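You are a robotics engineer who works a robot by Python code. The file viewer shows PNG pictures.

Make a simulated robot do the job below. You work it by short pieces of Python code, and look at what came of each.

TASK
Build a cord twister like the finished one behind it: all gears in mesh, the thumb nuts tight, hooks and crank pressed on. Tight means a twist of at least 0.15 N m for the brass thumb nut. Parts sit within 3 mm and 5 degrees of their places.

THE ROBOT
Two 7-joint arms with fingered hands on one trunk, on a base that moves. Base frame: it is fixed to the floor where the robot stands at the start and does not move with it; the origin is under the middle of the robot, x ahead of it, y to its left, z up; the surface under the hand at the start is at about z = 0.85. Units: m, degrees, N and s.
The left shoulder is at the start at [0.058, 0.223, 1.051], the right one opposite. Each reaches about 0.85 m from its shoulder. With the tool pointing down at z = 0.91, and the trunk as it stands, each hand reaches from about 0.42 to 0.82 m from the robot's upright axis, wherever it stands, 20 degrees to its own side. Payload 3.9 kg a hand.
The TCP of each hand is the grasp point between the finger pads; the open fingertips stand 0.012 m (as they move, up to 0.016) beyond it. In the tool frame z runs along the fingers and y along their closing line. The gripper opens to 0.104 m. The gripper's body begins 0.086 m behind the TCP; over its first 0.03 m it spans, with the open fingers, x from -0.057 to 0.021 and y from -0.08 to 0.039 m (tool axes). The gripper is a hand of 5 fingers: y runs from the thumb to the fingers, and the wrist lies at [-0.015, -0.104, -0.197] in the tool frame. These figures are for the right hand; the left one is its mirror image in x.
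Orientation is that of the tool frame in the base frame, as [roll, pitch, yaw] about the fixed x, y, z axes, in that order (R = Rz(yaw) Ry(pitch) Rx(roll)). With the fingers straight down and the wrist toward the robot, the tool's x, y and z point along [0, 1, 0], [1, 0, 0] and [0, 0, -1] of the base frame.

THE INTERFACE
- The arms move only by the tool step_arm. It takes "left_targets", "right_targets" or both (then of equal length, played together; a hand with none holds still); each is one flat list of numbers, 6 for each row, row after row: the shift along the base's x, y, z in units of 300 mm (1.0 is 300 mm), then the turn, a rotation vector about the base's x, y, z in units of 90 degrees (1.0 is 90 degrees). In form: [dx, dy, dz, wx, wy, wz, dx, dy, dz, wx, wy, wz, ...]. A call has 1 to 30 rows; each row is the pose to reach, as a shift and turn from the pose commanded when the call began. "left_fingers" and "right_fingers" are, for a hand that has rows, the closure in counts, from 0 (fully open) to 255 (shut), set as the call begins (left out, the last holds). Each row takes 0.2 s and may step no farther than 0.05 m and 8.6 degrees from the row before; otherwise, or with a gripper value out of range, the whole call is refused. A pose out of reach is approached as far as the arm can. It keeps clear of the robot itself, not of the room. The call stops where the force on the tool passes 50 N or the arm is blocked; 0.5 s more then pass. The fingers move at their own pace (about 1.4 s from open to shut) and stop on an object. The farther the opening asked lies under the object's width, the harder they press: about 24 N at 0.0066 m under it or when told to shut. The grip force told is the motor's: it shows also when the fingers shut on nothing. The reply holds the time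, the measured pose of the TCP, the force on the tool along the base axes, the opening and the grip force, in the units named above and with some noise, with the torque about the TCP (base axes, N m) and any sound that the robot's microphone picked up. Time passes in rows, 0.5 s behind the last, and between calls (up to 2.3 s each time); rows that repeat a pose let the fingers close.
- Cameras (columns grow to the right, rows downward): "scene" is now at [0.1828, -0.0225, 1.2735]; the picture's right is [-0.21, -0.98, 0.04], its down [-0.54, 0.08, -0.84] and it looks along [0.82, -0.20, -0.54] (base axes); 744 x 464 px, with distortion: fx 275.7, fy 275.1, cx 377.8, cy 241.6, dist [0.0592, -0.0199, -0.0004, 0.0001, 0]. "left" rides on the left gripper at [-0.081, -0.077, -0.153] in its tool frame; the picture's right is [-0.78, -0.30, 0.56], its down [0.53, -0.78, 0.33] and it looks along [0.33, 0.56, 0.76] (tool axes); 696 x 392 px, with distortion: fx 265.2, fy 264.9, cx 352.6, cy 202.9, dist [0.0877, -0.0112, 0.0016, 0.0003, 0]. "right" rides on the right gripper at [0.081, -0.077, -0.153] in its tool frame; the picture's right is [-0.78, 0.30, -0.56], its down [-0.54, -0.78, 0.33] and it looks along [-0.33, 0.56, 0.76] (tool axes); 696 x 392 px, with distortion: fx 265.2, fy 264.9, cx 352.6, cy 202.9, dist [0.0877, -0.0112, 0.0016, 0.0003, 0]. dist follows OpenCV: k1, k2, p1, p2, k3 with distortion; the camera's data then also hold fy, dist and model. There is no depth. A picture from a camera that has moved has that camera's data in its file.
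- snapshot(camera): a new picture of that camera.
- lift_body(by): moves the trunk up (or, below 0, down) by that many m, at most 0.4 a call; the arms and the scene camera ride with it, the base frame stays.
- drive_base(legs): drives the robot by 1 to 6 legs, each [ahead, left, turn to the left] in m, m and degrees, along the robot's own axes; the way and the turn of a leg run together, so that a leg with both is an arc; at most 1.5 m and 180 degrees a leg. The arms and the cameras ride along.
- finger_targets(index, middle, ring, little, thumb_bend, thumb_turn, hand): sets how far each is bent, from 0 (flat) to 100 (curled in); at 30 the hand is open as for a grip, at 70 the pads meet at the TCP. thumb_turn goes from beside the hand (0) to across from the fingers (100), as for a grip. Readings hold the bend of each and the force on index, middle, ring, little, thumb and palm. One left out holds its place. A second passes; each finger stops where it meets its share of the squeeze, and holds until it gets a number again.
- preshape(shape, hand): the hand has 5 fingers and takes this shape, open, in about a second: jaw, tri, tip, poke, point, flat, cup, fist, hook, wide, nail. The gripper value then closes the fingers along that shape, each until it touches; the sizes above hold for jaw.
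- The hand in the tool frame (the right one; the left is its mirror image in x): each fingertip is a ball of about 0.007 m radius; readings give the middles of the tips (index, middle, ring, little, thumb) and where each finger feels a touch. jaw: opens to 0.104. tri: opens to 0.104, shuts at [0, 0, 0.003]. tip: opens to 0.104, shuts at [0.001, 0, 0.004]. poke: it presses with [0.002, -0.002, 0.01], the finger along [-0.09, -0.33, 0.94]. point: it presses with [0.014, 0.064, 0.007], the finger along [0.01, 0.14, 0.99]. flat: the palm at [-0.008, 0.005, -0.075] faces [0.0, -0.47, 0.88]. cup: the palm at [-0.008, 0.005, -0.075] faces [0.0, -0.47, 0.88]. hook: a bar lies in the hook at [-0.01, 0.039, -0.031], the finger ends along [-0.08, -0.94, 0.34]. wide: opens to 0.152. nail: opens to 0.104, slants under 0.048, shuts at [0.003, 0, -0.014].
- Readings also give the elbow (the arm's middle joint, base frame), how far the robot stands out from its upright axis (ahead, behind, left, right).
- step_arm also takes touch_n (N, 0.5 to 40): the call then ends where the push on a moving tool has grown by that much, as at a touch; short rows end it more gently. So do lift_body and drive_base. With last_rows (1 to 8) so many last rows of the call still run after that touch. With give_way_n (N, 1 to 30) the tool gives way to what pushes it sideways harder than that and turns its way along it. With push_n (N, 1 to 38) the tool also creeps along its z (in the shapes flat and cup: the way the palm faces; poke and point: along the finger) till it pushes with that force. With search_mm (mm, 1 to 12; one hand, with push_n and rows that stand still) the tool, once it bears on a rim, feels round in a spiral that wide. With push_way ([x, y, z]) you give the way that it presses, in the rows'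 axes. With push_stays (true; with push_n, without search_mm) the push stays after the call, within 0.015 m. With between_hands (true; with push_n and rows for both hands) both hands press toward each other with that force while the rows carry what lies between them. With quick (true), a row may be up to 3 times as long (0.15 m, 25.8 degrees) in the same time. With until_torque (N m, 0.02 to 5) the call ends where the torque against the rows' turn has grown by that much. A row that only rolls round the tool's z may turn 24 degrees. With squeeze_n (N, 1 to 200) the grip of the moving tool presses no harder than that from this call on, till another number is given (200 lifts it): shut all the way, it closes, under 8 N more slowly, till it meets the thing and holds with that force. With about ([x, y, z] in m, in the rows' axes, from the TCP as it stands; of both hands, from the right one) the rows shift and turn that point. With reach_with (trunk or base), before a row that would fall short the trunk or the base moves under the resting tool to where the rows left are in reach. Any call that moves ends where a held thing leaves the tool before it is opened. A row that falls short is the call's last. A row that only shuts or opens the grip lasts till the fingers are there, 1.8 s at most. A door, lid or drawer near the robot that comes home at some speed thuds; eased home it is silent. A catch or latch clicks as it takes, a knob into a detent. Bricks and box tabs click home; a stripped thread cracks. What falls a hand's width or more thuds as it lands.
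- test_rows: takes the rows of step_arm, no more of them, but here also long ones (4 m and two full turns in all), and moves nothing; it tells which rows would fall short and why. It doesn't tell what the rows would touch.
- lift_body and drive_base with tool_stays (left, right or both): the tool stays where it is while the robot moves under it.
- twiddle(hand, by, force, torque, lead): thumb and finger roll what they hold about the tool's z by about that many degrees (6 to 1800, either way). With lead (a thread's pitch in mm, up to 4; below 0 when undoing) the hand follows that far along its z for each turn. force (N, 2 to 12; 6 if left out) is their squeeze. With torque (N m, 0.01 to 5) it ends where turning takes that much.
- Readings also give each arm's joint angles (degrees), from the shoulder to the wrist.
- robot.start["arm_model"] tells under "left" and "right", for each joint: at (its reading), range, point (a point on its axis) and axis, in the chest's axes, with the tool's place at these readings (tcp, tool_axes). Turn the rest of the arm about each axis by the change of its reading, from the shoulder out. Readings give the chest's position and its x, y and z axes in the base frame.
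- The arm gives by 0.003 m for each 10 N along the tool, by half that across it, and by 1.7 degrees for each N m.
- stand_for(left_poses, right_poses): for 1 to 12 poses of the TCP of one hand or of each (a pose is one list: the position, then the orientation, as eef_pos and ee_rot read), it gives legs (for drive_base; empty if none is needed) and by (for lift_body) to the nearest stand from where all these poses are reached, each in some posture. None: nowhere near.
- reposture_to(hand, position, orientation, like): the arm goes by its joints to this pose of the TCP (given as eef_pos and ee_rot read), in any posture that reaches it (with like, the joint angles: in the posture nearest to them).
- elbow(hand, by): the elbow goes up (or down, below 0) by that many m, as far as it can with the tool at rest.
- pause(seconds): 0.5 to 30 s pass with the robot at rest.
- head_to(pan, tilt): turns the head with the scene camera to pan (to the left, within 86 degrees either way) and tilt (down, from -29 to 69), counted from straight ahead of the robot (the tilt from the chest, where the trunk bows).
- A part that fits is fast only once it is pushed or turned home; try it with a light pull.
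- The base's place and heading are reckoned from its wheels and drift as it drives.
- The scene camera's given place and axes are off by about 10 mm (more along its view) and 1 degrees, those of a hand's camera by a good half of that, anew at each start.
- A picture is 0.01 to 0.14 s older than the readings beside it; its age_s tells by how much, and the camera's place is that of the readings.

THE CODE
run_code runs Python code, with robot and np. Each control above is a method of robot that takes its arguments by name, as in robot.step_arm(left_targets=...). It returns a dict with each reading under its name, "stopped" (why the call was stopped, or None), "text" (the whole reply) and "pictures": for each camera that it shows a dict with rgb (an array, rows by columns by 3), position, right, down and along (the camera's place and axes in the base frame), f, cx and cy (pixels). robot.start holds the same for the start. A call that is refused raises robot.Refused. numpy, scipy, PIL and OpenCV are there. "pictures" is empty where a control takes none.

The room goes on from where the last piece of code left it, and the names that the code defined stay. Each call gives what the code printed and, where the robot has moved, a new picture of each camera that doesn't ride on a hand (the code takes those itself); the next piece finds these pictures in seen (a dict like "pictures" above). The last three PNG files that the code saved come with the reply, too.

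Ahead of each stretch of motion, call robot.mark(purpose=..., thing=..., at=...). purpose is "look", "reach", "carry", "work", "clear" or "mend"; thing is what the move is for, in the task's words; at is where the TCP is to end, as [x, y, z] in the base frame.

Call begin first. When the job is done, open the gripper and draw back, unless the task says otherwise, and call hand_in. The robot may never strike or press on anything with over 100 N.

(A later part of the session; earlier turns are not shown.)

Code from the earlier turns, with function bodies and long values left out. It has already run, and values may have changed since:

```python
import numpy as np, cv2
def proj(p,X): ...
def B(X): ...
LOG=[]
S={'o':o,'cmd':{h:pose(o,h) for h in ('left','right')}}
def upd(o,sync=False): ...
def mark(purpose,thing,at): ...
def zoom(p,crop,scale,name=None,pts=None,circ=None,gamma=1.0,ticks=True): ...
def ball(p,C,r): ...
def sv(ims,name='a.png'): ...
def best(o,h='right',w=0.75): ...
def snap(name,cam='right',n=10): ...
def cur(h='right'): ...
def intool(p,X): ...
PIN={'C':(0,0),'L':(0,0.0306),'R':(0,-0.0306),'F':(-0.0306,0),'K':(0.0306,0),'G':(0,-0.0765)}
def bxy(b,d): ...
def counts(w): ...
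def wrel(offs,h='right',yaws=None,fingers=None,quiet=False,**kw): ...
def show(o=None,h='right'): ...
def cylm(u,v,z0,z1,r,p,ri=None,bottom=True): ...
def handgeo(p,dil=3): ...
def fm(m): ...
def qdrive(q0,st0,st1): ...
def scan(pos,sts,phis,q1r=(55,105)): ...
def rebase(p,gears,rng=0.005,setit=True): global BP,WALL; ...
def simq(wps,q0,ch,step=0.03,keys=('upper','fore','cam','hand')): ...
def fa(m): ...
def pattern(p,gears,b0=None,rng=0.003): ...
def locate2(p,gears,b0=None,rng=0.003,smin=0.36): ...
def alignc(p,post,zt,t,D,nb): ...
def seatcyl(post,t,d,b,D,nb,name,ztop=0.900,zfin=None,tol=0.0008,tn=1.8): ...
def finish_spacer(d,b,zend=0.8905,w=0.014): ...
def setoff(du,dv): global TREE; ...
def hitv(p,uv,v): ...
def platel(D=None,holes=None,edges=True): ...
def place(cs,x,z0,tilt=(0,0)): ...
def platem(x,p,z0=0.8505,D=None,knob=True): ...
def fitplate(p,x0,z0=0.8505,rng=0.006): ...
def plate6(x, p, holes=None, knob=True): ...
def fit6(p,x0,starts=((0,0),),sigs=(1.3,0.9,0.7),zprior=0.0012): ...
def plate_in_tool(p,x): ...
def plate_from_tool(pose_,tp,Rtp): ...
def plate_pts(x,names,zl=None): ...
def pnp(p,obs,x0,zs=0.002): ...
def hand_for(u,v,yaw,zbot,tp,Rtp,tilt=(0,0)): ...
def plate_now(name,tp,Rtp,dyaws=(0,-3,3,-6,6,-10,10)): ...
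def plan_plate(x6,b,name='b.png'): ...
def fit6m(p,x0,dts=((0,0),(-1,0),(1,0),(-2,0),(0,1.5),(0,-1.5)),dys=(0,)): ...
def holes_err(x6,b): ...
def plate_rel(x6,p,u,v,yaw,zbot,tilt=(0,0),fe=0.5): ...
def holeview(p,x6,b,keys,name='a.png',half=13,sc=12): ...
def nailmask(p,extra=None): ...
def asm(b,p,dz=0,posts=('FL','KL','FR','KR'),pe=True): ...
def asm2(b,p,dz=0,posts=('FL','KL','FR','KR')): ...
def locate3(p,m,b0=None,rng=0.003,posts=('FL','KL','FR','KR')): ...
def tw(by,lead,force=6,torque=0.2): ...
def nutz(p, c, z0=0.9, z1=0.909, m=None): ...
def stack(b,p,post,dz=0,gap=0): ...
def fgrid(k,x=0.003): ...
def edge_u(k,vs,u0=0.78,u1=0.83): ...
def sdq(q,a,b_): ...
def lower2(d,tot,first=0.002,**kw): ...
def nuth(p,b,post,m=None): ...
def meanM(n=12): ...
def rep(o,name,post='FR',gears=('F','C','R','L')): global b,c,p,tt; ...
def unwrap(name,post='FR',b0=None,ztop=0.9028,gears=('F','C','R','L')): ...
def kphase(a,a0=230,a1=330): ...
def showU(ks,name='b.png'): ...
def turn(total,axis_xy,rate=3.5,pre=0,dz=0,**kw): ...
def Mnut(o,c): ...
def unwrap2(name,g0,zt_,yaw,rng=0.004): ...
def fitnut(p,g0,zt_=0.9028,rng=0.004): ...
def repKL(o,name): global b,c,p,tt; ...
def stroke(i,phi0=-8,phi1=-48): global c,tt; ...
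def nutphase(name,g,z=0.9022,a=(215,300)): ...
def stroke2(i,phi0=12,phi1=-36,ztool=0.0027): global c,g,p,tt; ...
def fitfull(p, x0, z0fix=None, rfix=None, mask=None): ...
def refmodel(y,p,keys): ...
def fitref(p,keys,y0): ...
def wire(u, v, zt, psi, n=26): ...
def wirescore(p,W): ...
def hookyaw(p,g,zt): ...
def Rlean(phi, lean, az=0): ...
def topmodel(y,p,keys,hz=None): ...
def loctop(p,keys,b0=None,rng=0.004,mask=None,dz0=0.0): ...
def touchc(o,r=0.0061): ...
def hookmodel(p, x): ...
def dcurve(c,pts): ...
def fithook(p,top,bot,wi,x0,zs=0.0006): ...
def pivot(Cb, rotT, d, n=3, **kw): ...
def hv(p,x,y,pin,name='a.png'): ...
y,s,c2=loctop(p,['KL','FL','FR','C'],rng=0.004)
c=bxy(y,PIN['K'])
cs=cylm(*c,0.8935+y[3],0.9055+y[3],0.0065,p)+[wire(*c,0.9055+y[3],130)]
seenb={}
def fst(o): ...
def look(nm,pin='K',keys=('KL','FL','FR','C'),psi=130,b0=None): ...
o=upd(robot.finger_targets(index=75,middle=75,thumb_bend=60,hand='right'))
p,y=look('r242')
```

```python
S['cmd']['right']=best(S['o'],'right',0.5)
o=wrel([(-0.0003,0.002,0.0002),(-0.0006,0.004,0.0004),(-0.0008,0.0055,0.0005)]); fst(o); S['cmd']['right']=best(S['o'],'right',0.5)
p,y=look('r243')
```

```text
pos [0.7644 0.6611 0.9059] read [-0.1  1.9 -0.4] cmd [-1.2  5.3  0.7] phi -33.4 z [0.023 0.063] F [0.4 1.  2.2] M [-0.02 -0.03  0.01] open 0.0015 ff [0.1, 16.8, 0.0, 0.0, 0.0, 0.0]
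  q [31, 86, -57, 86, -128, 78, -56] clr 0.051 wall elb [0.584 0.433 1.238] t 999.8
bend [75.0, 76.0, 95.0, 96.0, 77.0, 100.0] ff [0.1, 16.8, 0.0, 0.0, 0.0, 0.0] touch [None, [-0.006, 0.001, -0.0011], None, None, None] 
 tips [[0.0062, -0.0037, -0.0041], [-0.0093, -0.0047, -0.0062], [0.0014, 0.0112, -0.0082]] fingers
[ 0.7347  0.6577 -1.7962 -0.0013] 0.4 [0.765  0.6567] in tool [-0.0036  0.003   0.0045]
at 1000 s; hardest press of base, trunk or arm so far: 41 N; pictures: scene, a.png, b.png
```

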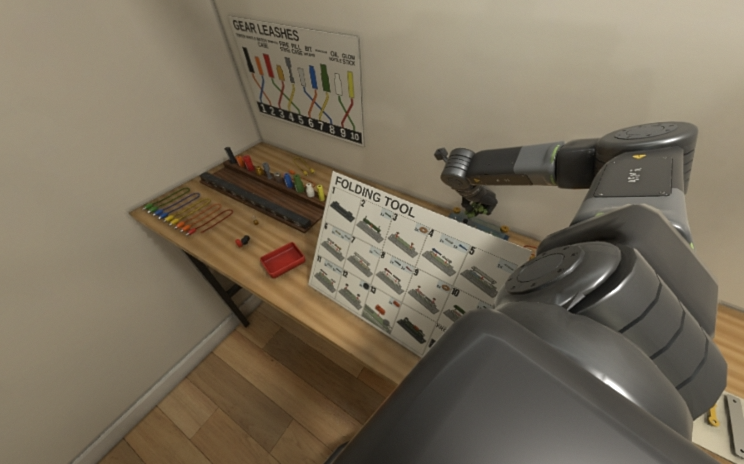

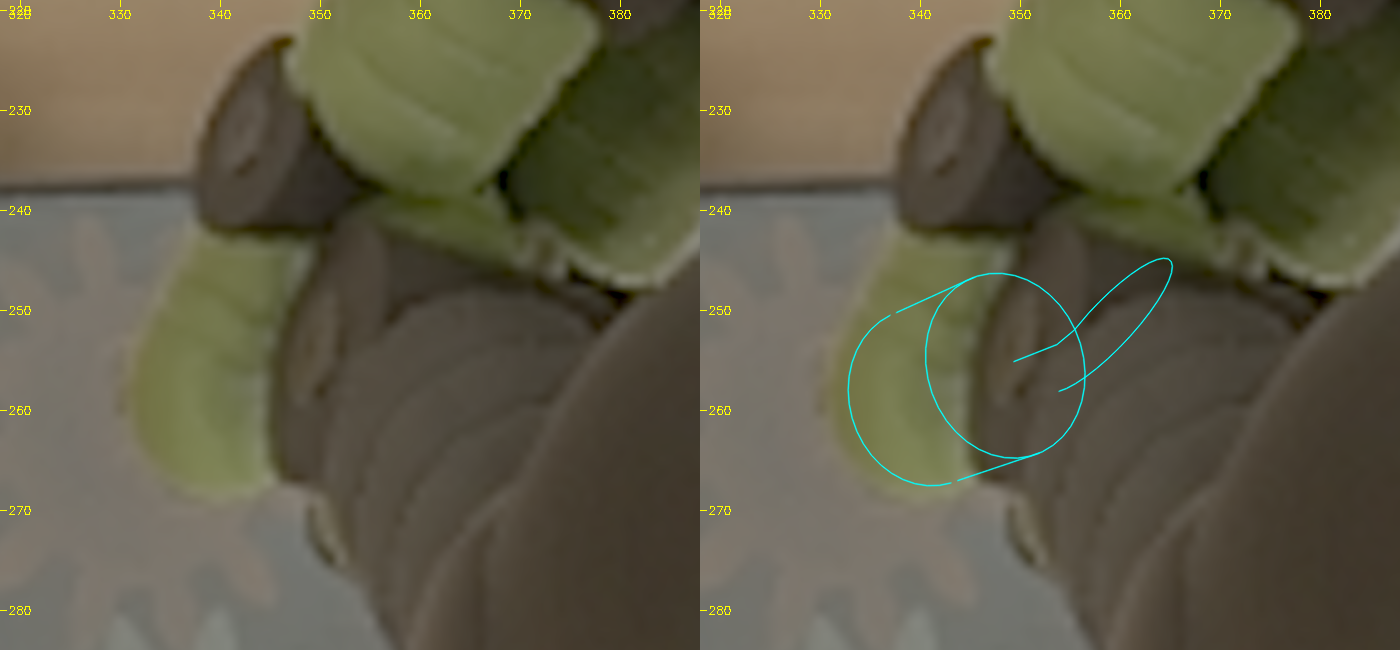

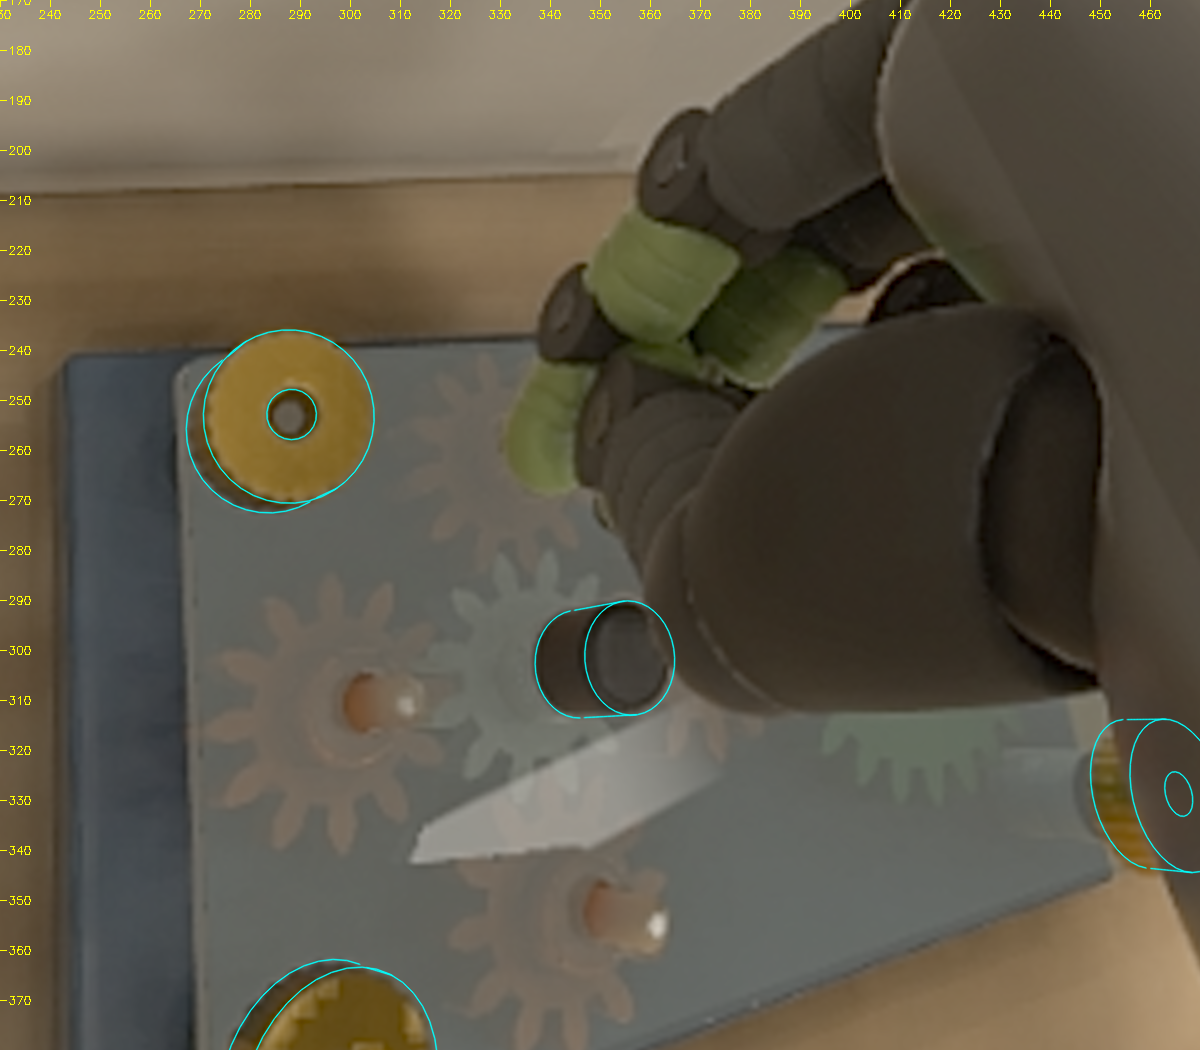

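```python
o=upd(robot.finger_targets(thumb_bend=81,middle=78,hand='right')); show(o); fst(o)
p,y=look('r244'); P,R=p['pose']
zoom(p,(320,215,400,285),14,'c.png',gamma=0.45,circ=[ball(p,P+R@np.array(o['right_fingertips'][i]),0.007) for i in (0,1,4)])
```

```text
pos [0.7636 0.6619 0.9057] read [-0.1  0.9 -1. ] cmd [ 0.8 -0.2  0.1] phi -33.3 z [0.022 0.063] F [1.4 2.3 1.2] M [-0.05 -0.04  0.01] open 0.0019 ff [0.1, 6.3, 0.0, 0.0, 0.0, 0.1]
  q [31, 86, -57, 86, -128, 78, -56] clr 0.052 wall elb [0.584 0.434 1.238] t 1001.0
bend [74.0, 76.0, 95.0, 96.0, 79.0, 100.0] ff [0.1, 6.3, 0.0, 0.0, 0.0, 0.1] touch [None, [-0.0069, -0.0014, -0.0007], None, None, None] 
 tips [[0.0059, -0.0028, -0.0029], [-0.0097, -0.0038, -0.0054], [0.0005, 0.013, -0.0064]] fingers
[ 0.734   0.6572 -1.7938 -0.0023] 0.41 [0.7644 0.6562] in tool [-0.0046  0.0038  0.0051]
at 1001 s; hardest press of base, trunk or arm so far: 41 N; pictures: scene, a.png, b.png, c.png
```

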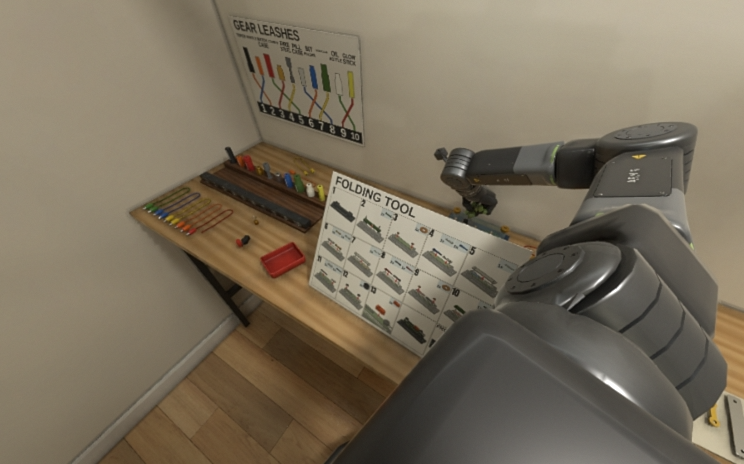

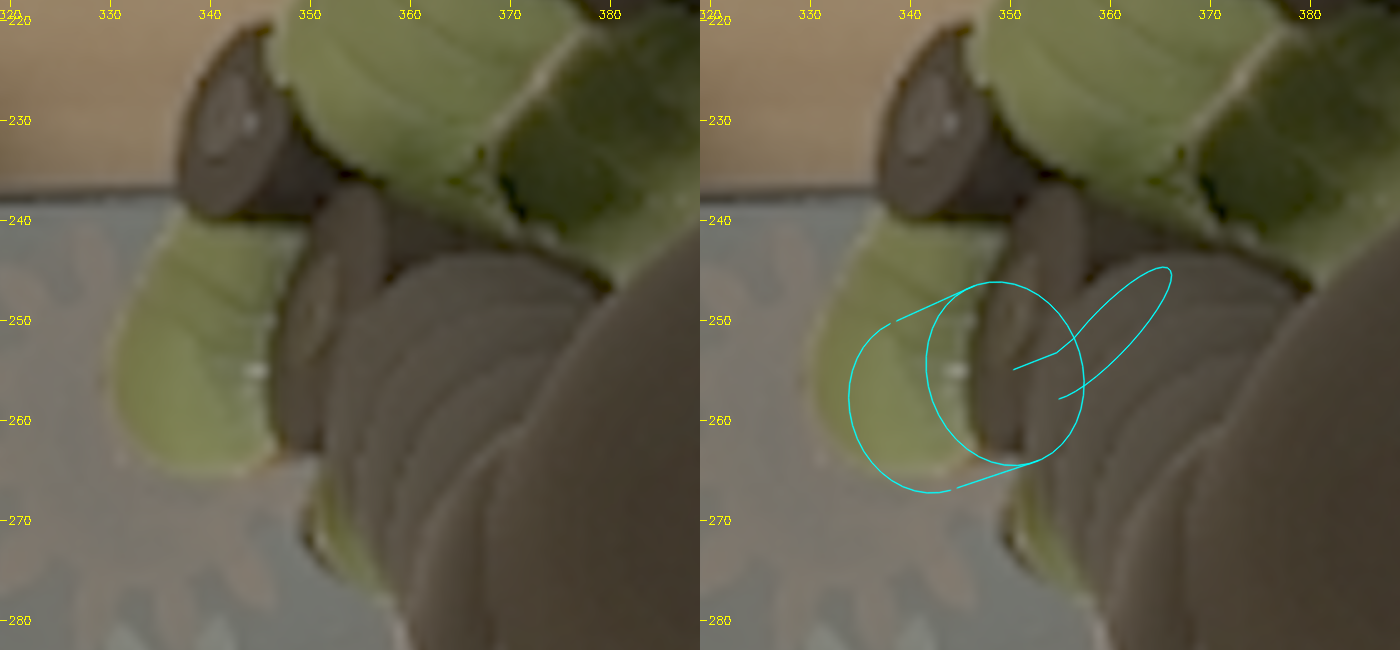

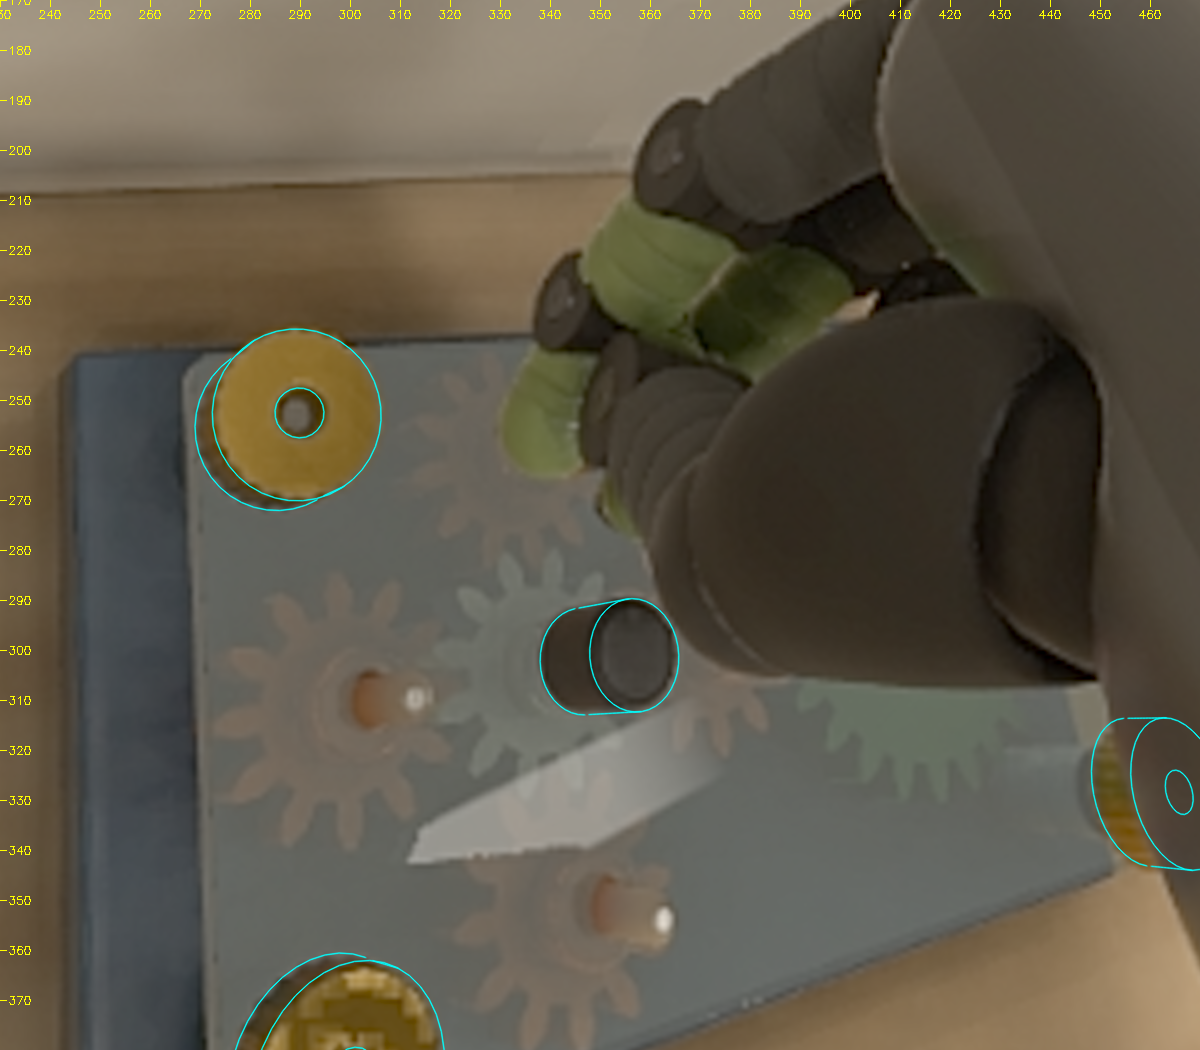

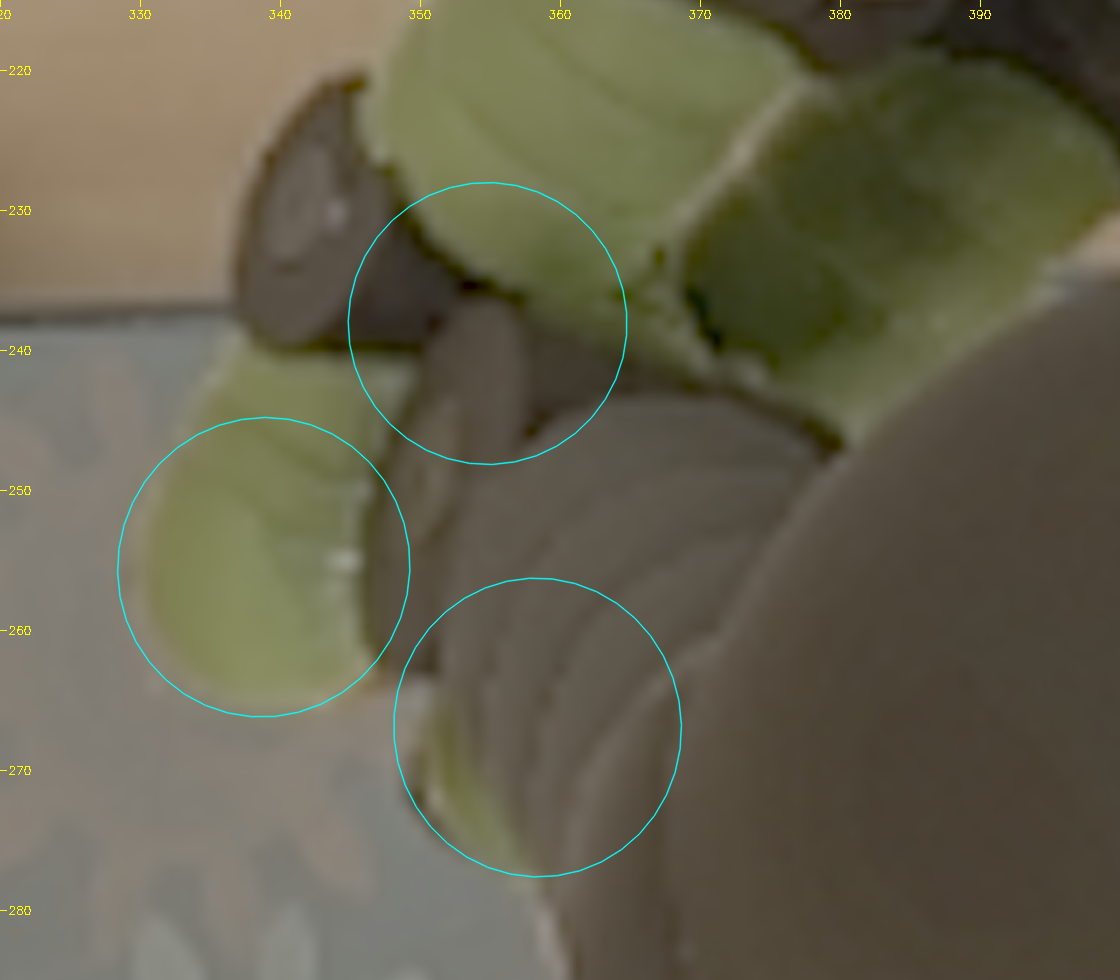

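```python
o=wrel([(0.0003,0.0006,z) for z in (0.001,0.002,0.003,0.004,0.005)],touch_n=5); fst(o)
p,y=look('r245')
```

```text
pos [0.7636 0.6623 0.911 ] read [-0.1  1.7 -0.9] cmd [ 1.  -0.  -0.2] phi -33.4 z [0.023 0.064] F [ 0.  -0.6 -0.2] M [-0.03  0.01 -0.03] open 0.002 ff [0.0, 6.2, 0.0, 0.0, 0.0, 0.1]
  q [31, 86, -57, 86, -128, 78, -56] clr 0.052 wall elb [0.584 0.432 1.24 ] t 1003.1
bend [74.0, 75.0, 95.0, 96.0, 80.0, 100.0] ff [0.0, 6.2, 0.0, 0.0, 0.0, 0.1] touch [None, [-0.0076, 0.0004, 0.0], None, None, None] 
 tips [[0.0061, -0.0018, -0.0022], [-0.0097, -0.0038, -0.0054], [0.0005, 0.013, -0.0064]] fingers
[ 0.7348  0.658  -1.7739 -0.0014] 0.41 [0.7652 0.6571] in tool [-0.0042  0.0043  0.0095]
at 1003 s; hardest press of base, trunk or arm so far: 41 N; pictures: scene, a.png, b.png
```

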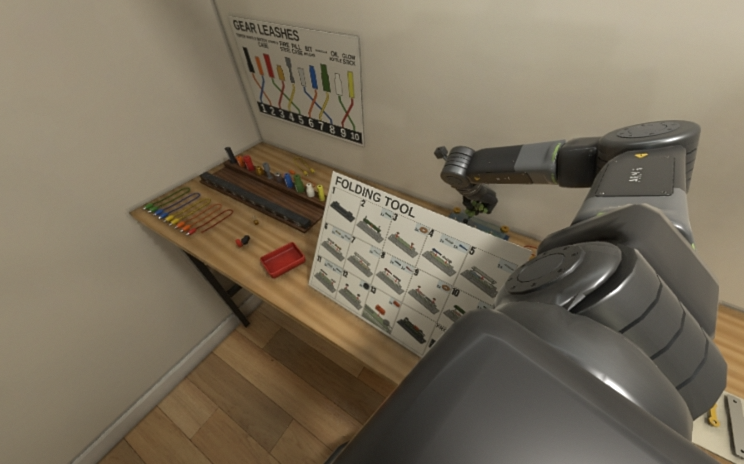

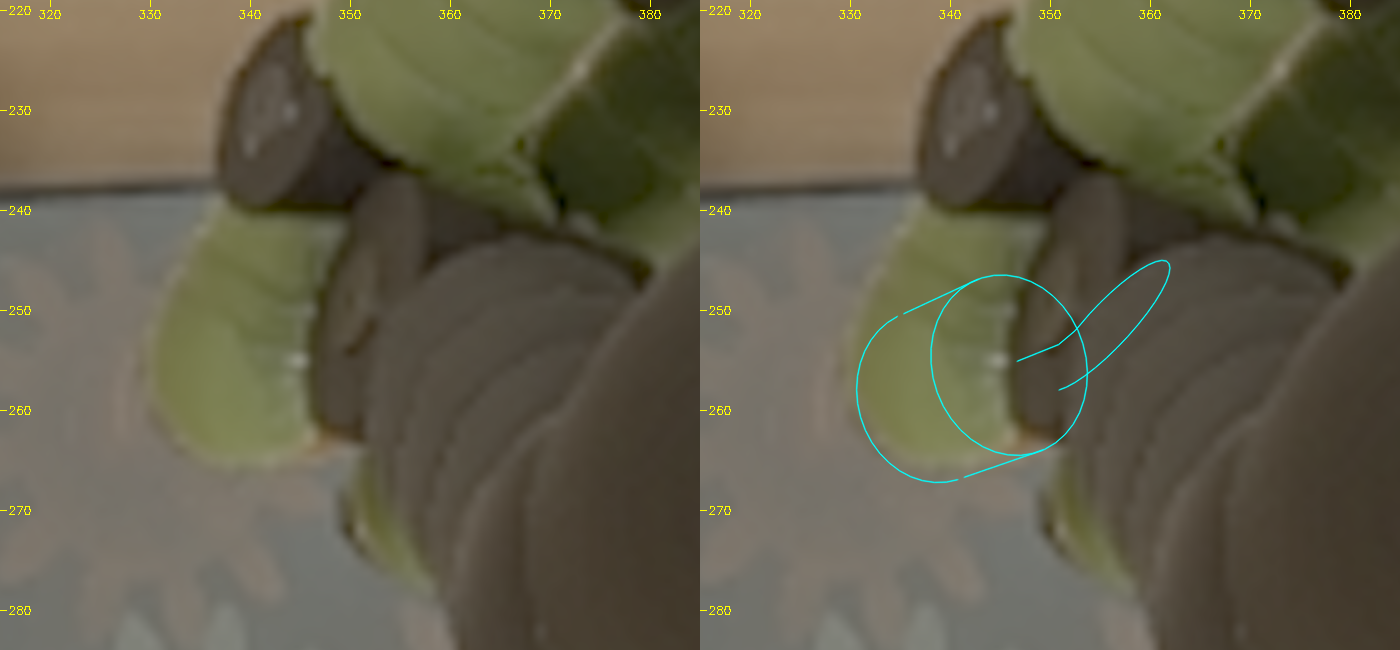

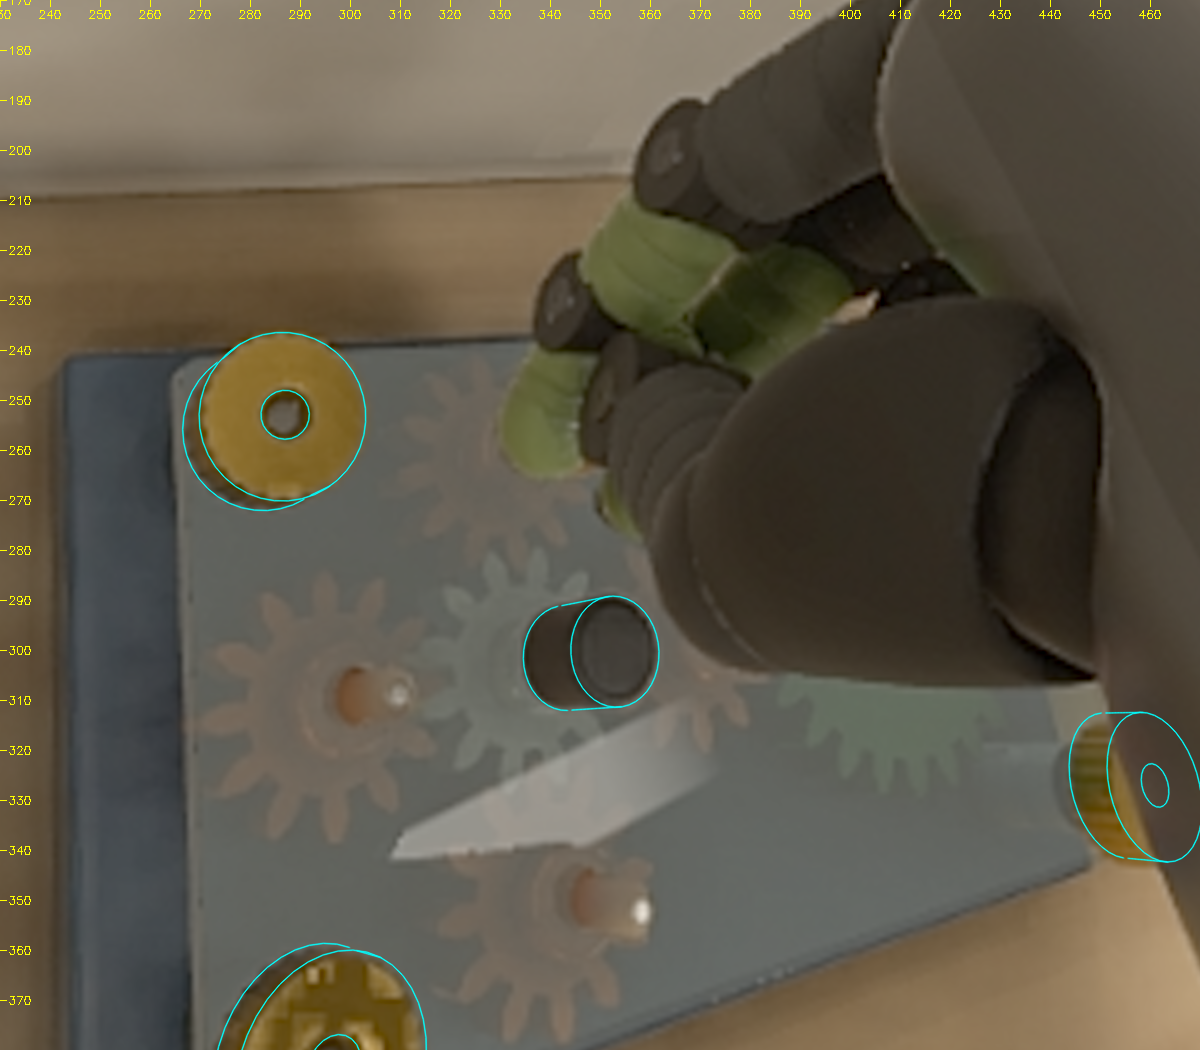

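```python
z0=cur()[2]
o=wrel([(-0.0002,0,-z) for z in np.arange(0.001,0.0111,0.001)],touch_n=4); fst(o); print('dz',cur()[2]-z0)
p,y=look('r246')
```

```text
pos [0.7641 0.6627 0.9057] read [ 0.1  0.9 -0.7] cmd [ 0.   0.3 -0.2] phi -33.3 z [0.022 0.064] F [-0.8  0.6  1.9] M [-0.01  0.03  0.03] open 0.0019 ff [0.0, 6.3, 0.1, 0.0, 0.1, 0.0]
  q [31, 86, -57, 86, -128, 78, -56] clr 0.051 wall elb [0.584 0.434 1.237] t 1005.3
  STOPPED: stopped in row 8 (right hand): the force on the tool changed by as much as was asked; the commanded pose now l
bend [74.0, 76.0, 95.0, 96.0, 80.0, 100.0] ff [0.0, 6.3, 0.1, 0.0, 0.1, 0.0] touch [None, [-0.0069, 0.0001, 0.0], None, None, None] 
 tips [[0.0061, -0.0018, -0.0022], [-0.0096, -0.0054, -0.0059], [0.0005, 0.013, -0.0064]] fingers
dz -0.005239892194138895
[ 0.7342  0.6578 -1.6454 -0.0011] 0.41 [0.7646 0.6569] in tool [-0.0049  0.0036  0.004 ]
at 1005 s; hardest press of base, trunk or arm so far: 41 N; pictures: scene, a.png, b.png
```

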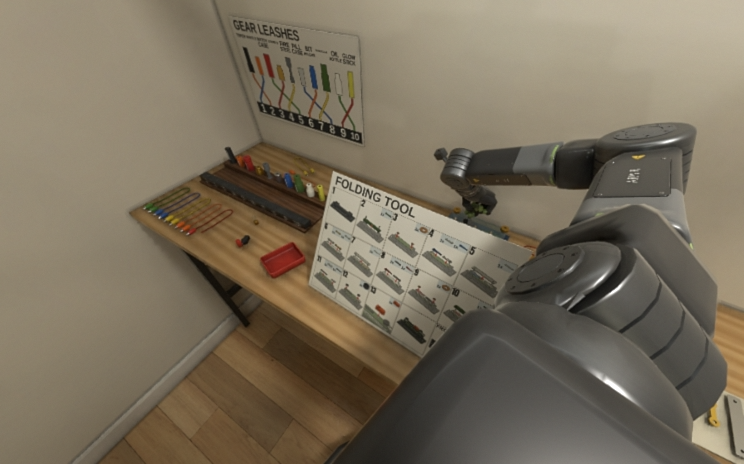

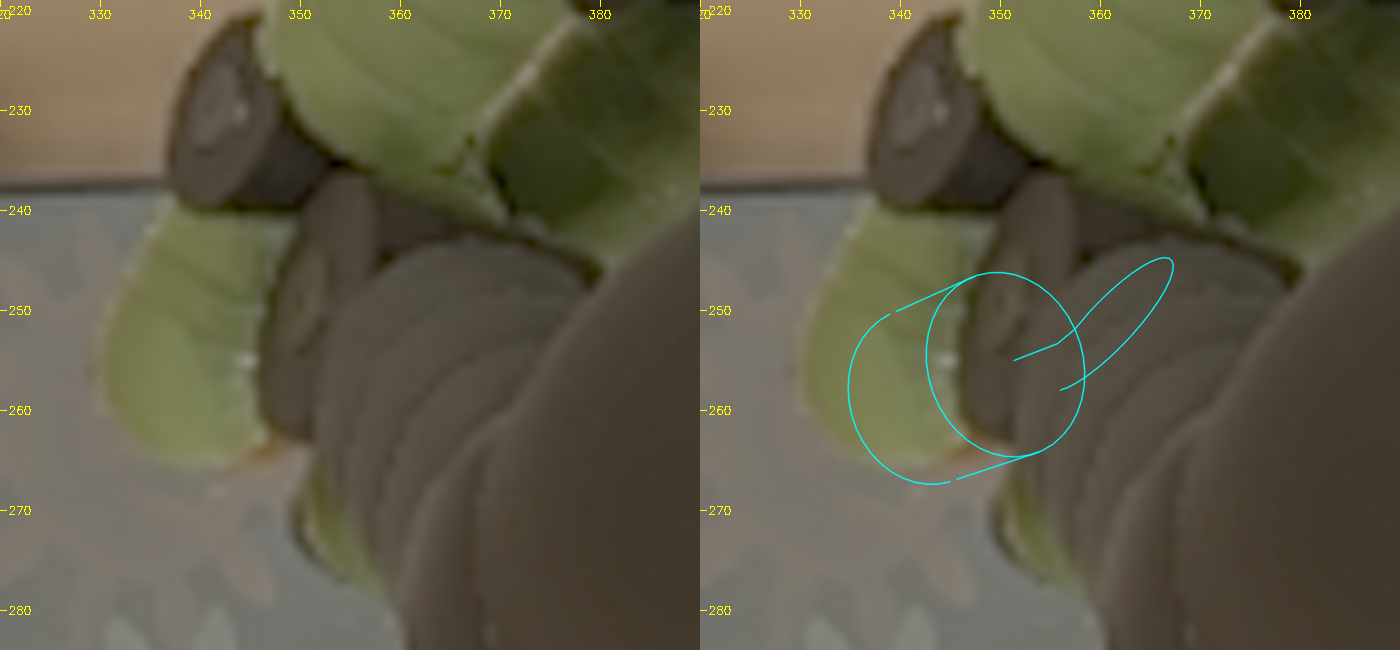

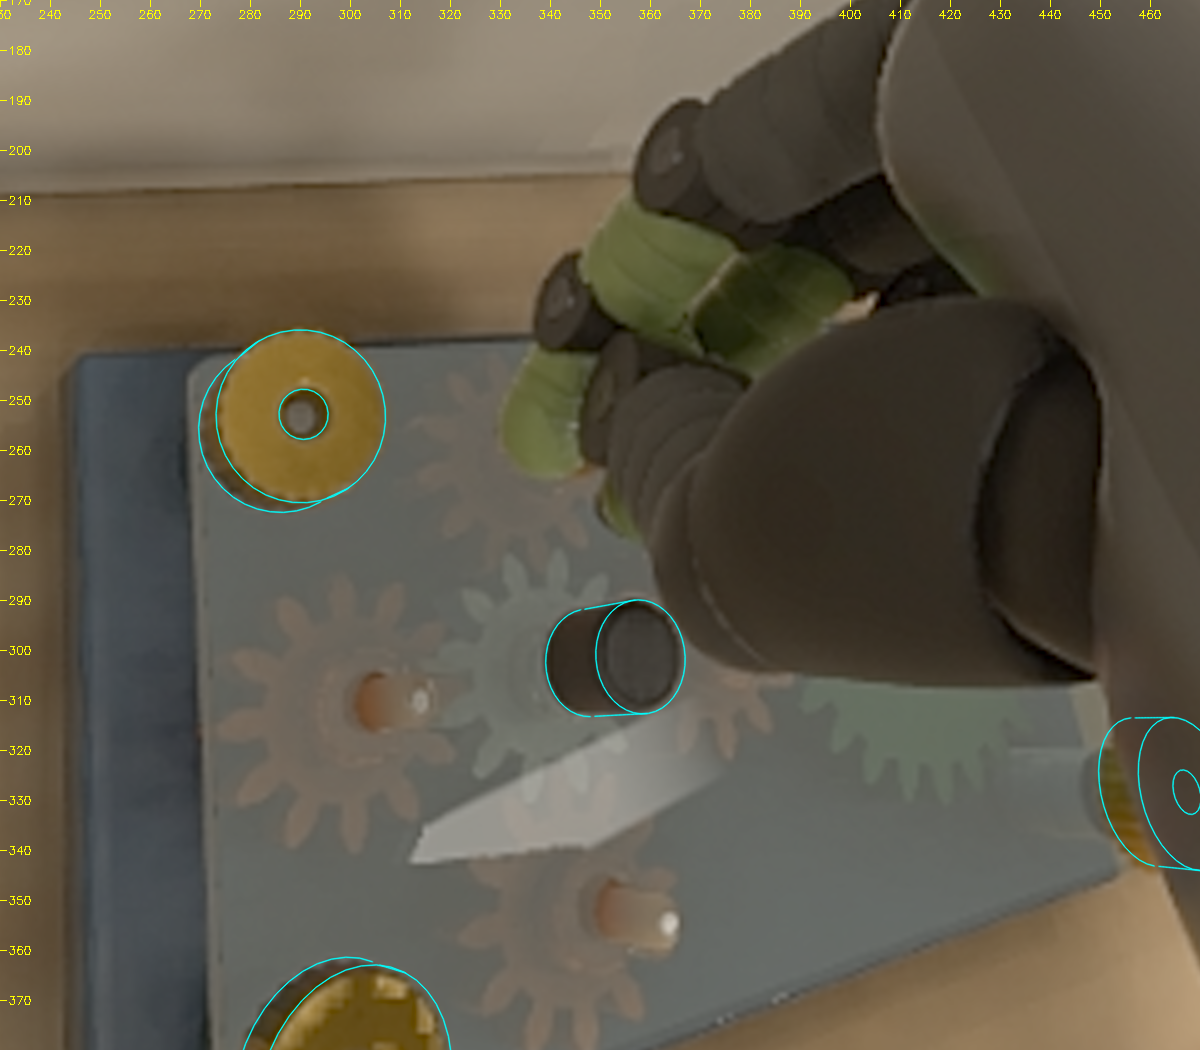

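```python
z0=cur()[2]; mark('work','hook',(*cur()[:2],0.902))
o=wrel([(0,0,-z) for z in np.arange(0.001,0.0091,0.001)],touch_n=15); fst(o); print('dz',cur()[2]-z0)
p,y=look('r247')
```

```text
pos [0.7642 0.6625 0.9031] read [ 0.2  0.7 -1.7] cmd [-0.   0.4 -6.6] phi -33.5 z [0.03  0.065] F [1.  1.3 9.1] M [-0.09 -0.02  0.01] open 0.0025 ff [0.0, 3.7, 0.0, 0.1, 0.1, 0.0]
  q [31, 85, -57, 85, -129, 77, -56] clr 0.052 wall elb [0.582 0.435 1.235] t 1007.5
  SOUND snap
bend [74.0, 76.0, 95.0, 96.0, 80.0, 100.0] ff [0.0, 3.7, 0.0, 0.1, 0.1, 0.0] touch [None, [-0.0064, 0.0006, -0.0043], None, None, None] 
 tips [[0.0061, -0.0018, -0.0022], [-0.0099, -0.0059, -0.0073], [0.001, 0.0142, -0.0071]] fingers
dz -0.0026463961436780092
[ 0.734   0.6573 -1.831  -0.0005] 0.4 [0.7644 0.6563] in tool [-0.0051  0.0036  0.0007]
at 1008 s; hardest press of base, trunk or arm so far: 41 N; pictures: scene, a.png, b.png
```

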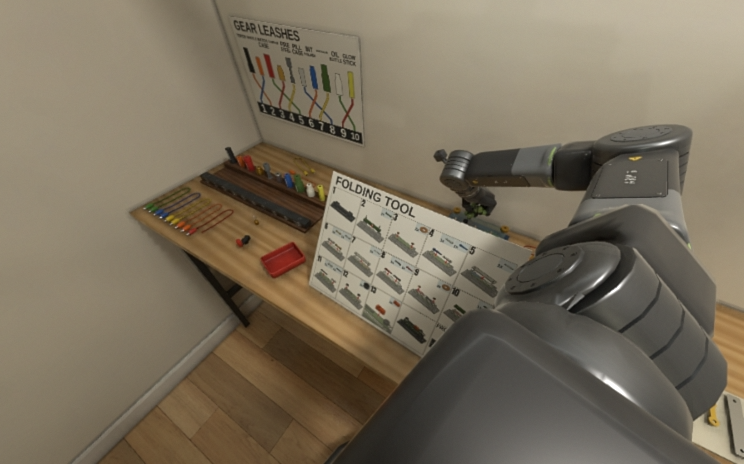

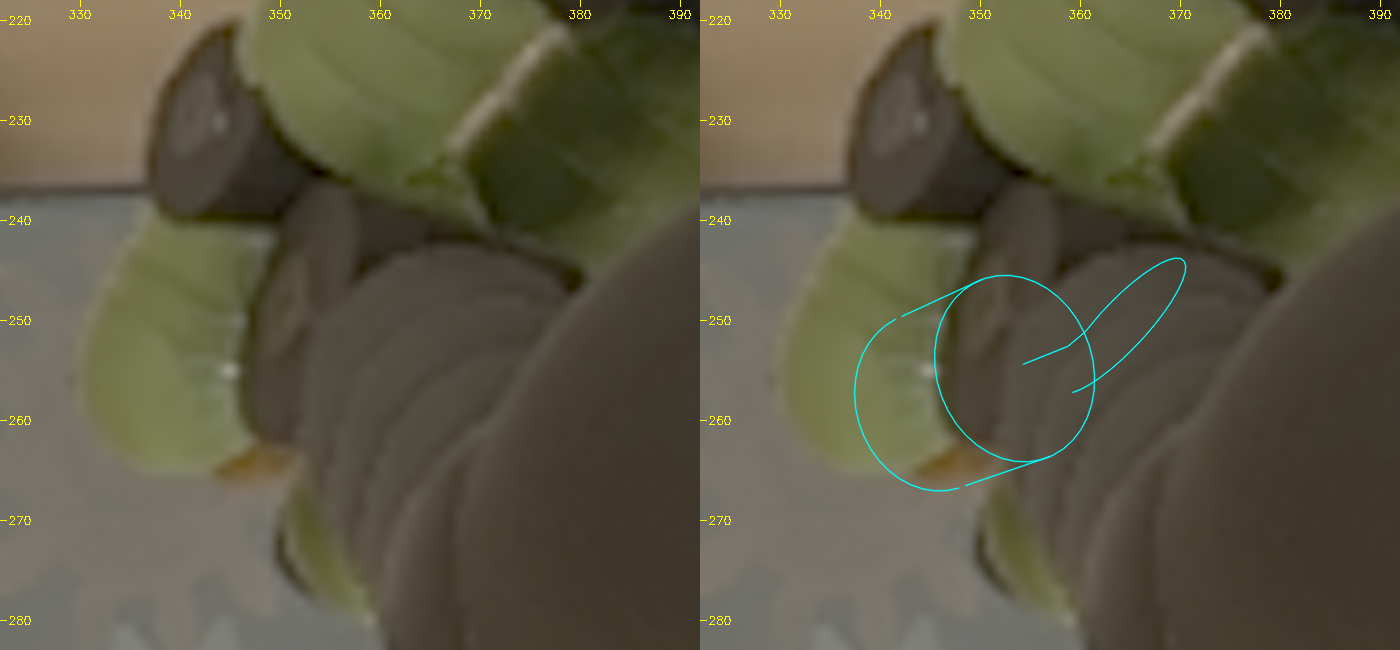

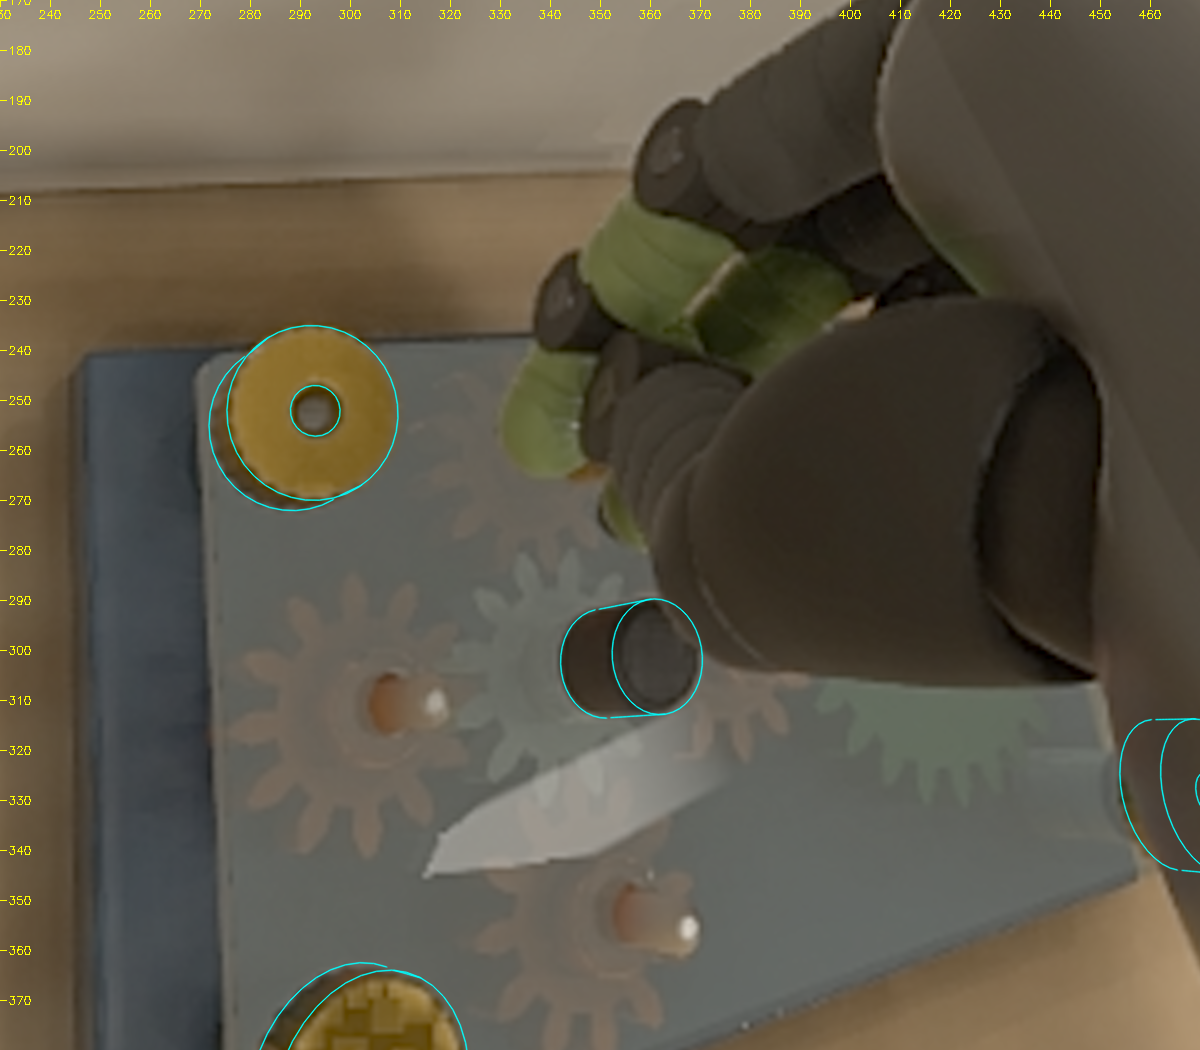

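```python
z0=cur()[2]; mark('clear','hook',(*cur()[:2],0.93))
o=wrel([(0,0,z) for z in (0.003,0.0055,0.007)]); fst(o)
o=wrel([(0.0002,0.0005,z) for z in np.arange(0.001,0.0101,0.001)],touch_n=4.5); fst(o); print('dz',cur()[2]-z0)
p,y=look('r248')
```

```text
pos [0.7646 0.6626 0.9037] read [-0.6  2.2 -1.1] cmd [-0.5  0.4 -0.2] phi -33.4 z [0.026 0.061] F [0.  0.3 2.3] M [-0.05  0.01  0.  ] open 0.0025 ff [0.0, 2.2, 0.0, 0.0, 0.2, 0.0]
  q [31, 85, -57, 86, -128, 78, -56] clr 0.05 wall elb [0.585 0.435 1.236] t 1008.4
bend [74.0, 76.0, 95.0, 96.0, 80.0, 100.0] ff [0.0, 2.2, 0.0, 0.0, 0.2, 0.0] touch [None, [-0.007, -0.0008, -0.0019], None, None, None] 
 tips [[0.0061, -0.0018, -0.0022], [-0.0099, -0.0059, -0.0073], [0.001, 0.0142, -0.0071]] fingers
pos [0.7642 0.6638 0.9049] read [-1.3  1.4 -2. ] cmd [-0.4  0.5 -0.7] phi -33.3 z [0.024 0.064] F [ 0.2  1.1 -1.8] M [-0.   -0.03  0.  ] open 0.0024 ff [0.0, 6.7, 0.0, 0.0, 0.0, 0.0]
  q [31, 85, -57, 86, -128, 78, -56] clr 0.051 wall elb [0.586 0.435 1.236] t 1010.0
  STOPPED: stopped in row 6 (right hand): the force on the tool changed by as much as was asked; the commanded pose now l
bend [74.0, 76.0, 95.0, 96.0, 80.0, 100.0] ff [0.0, 6.7, 0.0, 0.0, 0.0, 0.0] touch [None, [-0.0071, -0.0015, 0.0002], None, None, None] 
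 tips [[0.0061, -0.0018, -0.0022], [-0.01, -0.0051, -0.0063], [0.001, 0.0142, -0.0071]] fingers
dz 0.0018249247854518202
[ 0.7351  0.6577 -1.7063 -0.0006] 0.41 [0.7654 0.6568] in tool [-0.0054  0.0049  0.0025]
at 1010 s; hardest press of base, trunk or arm so far: 41 N; pictures: scene, a.png, b.png
```

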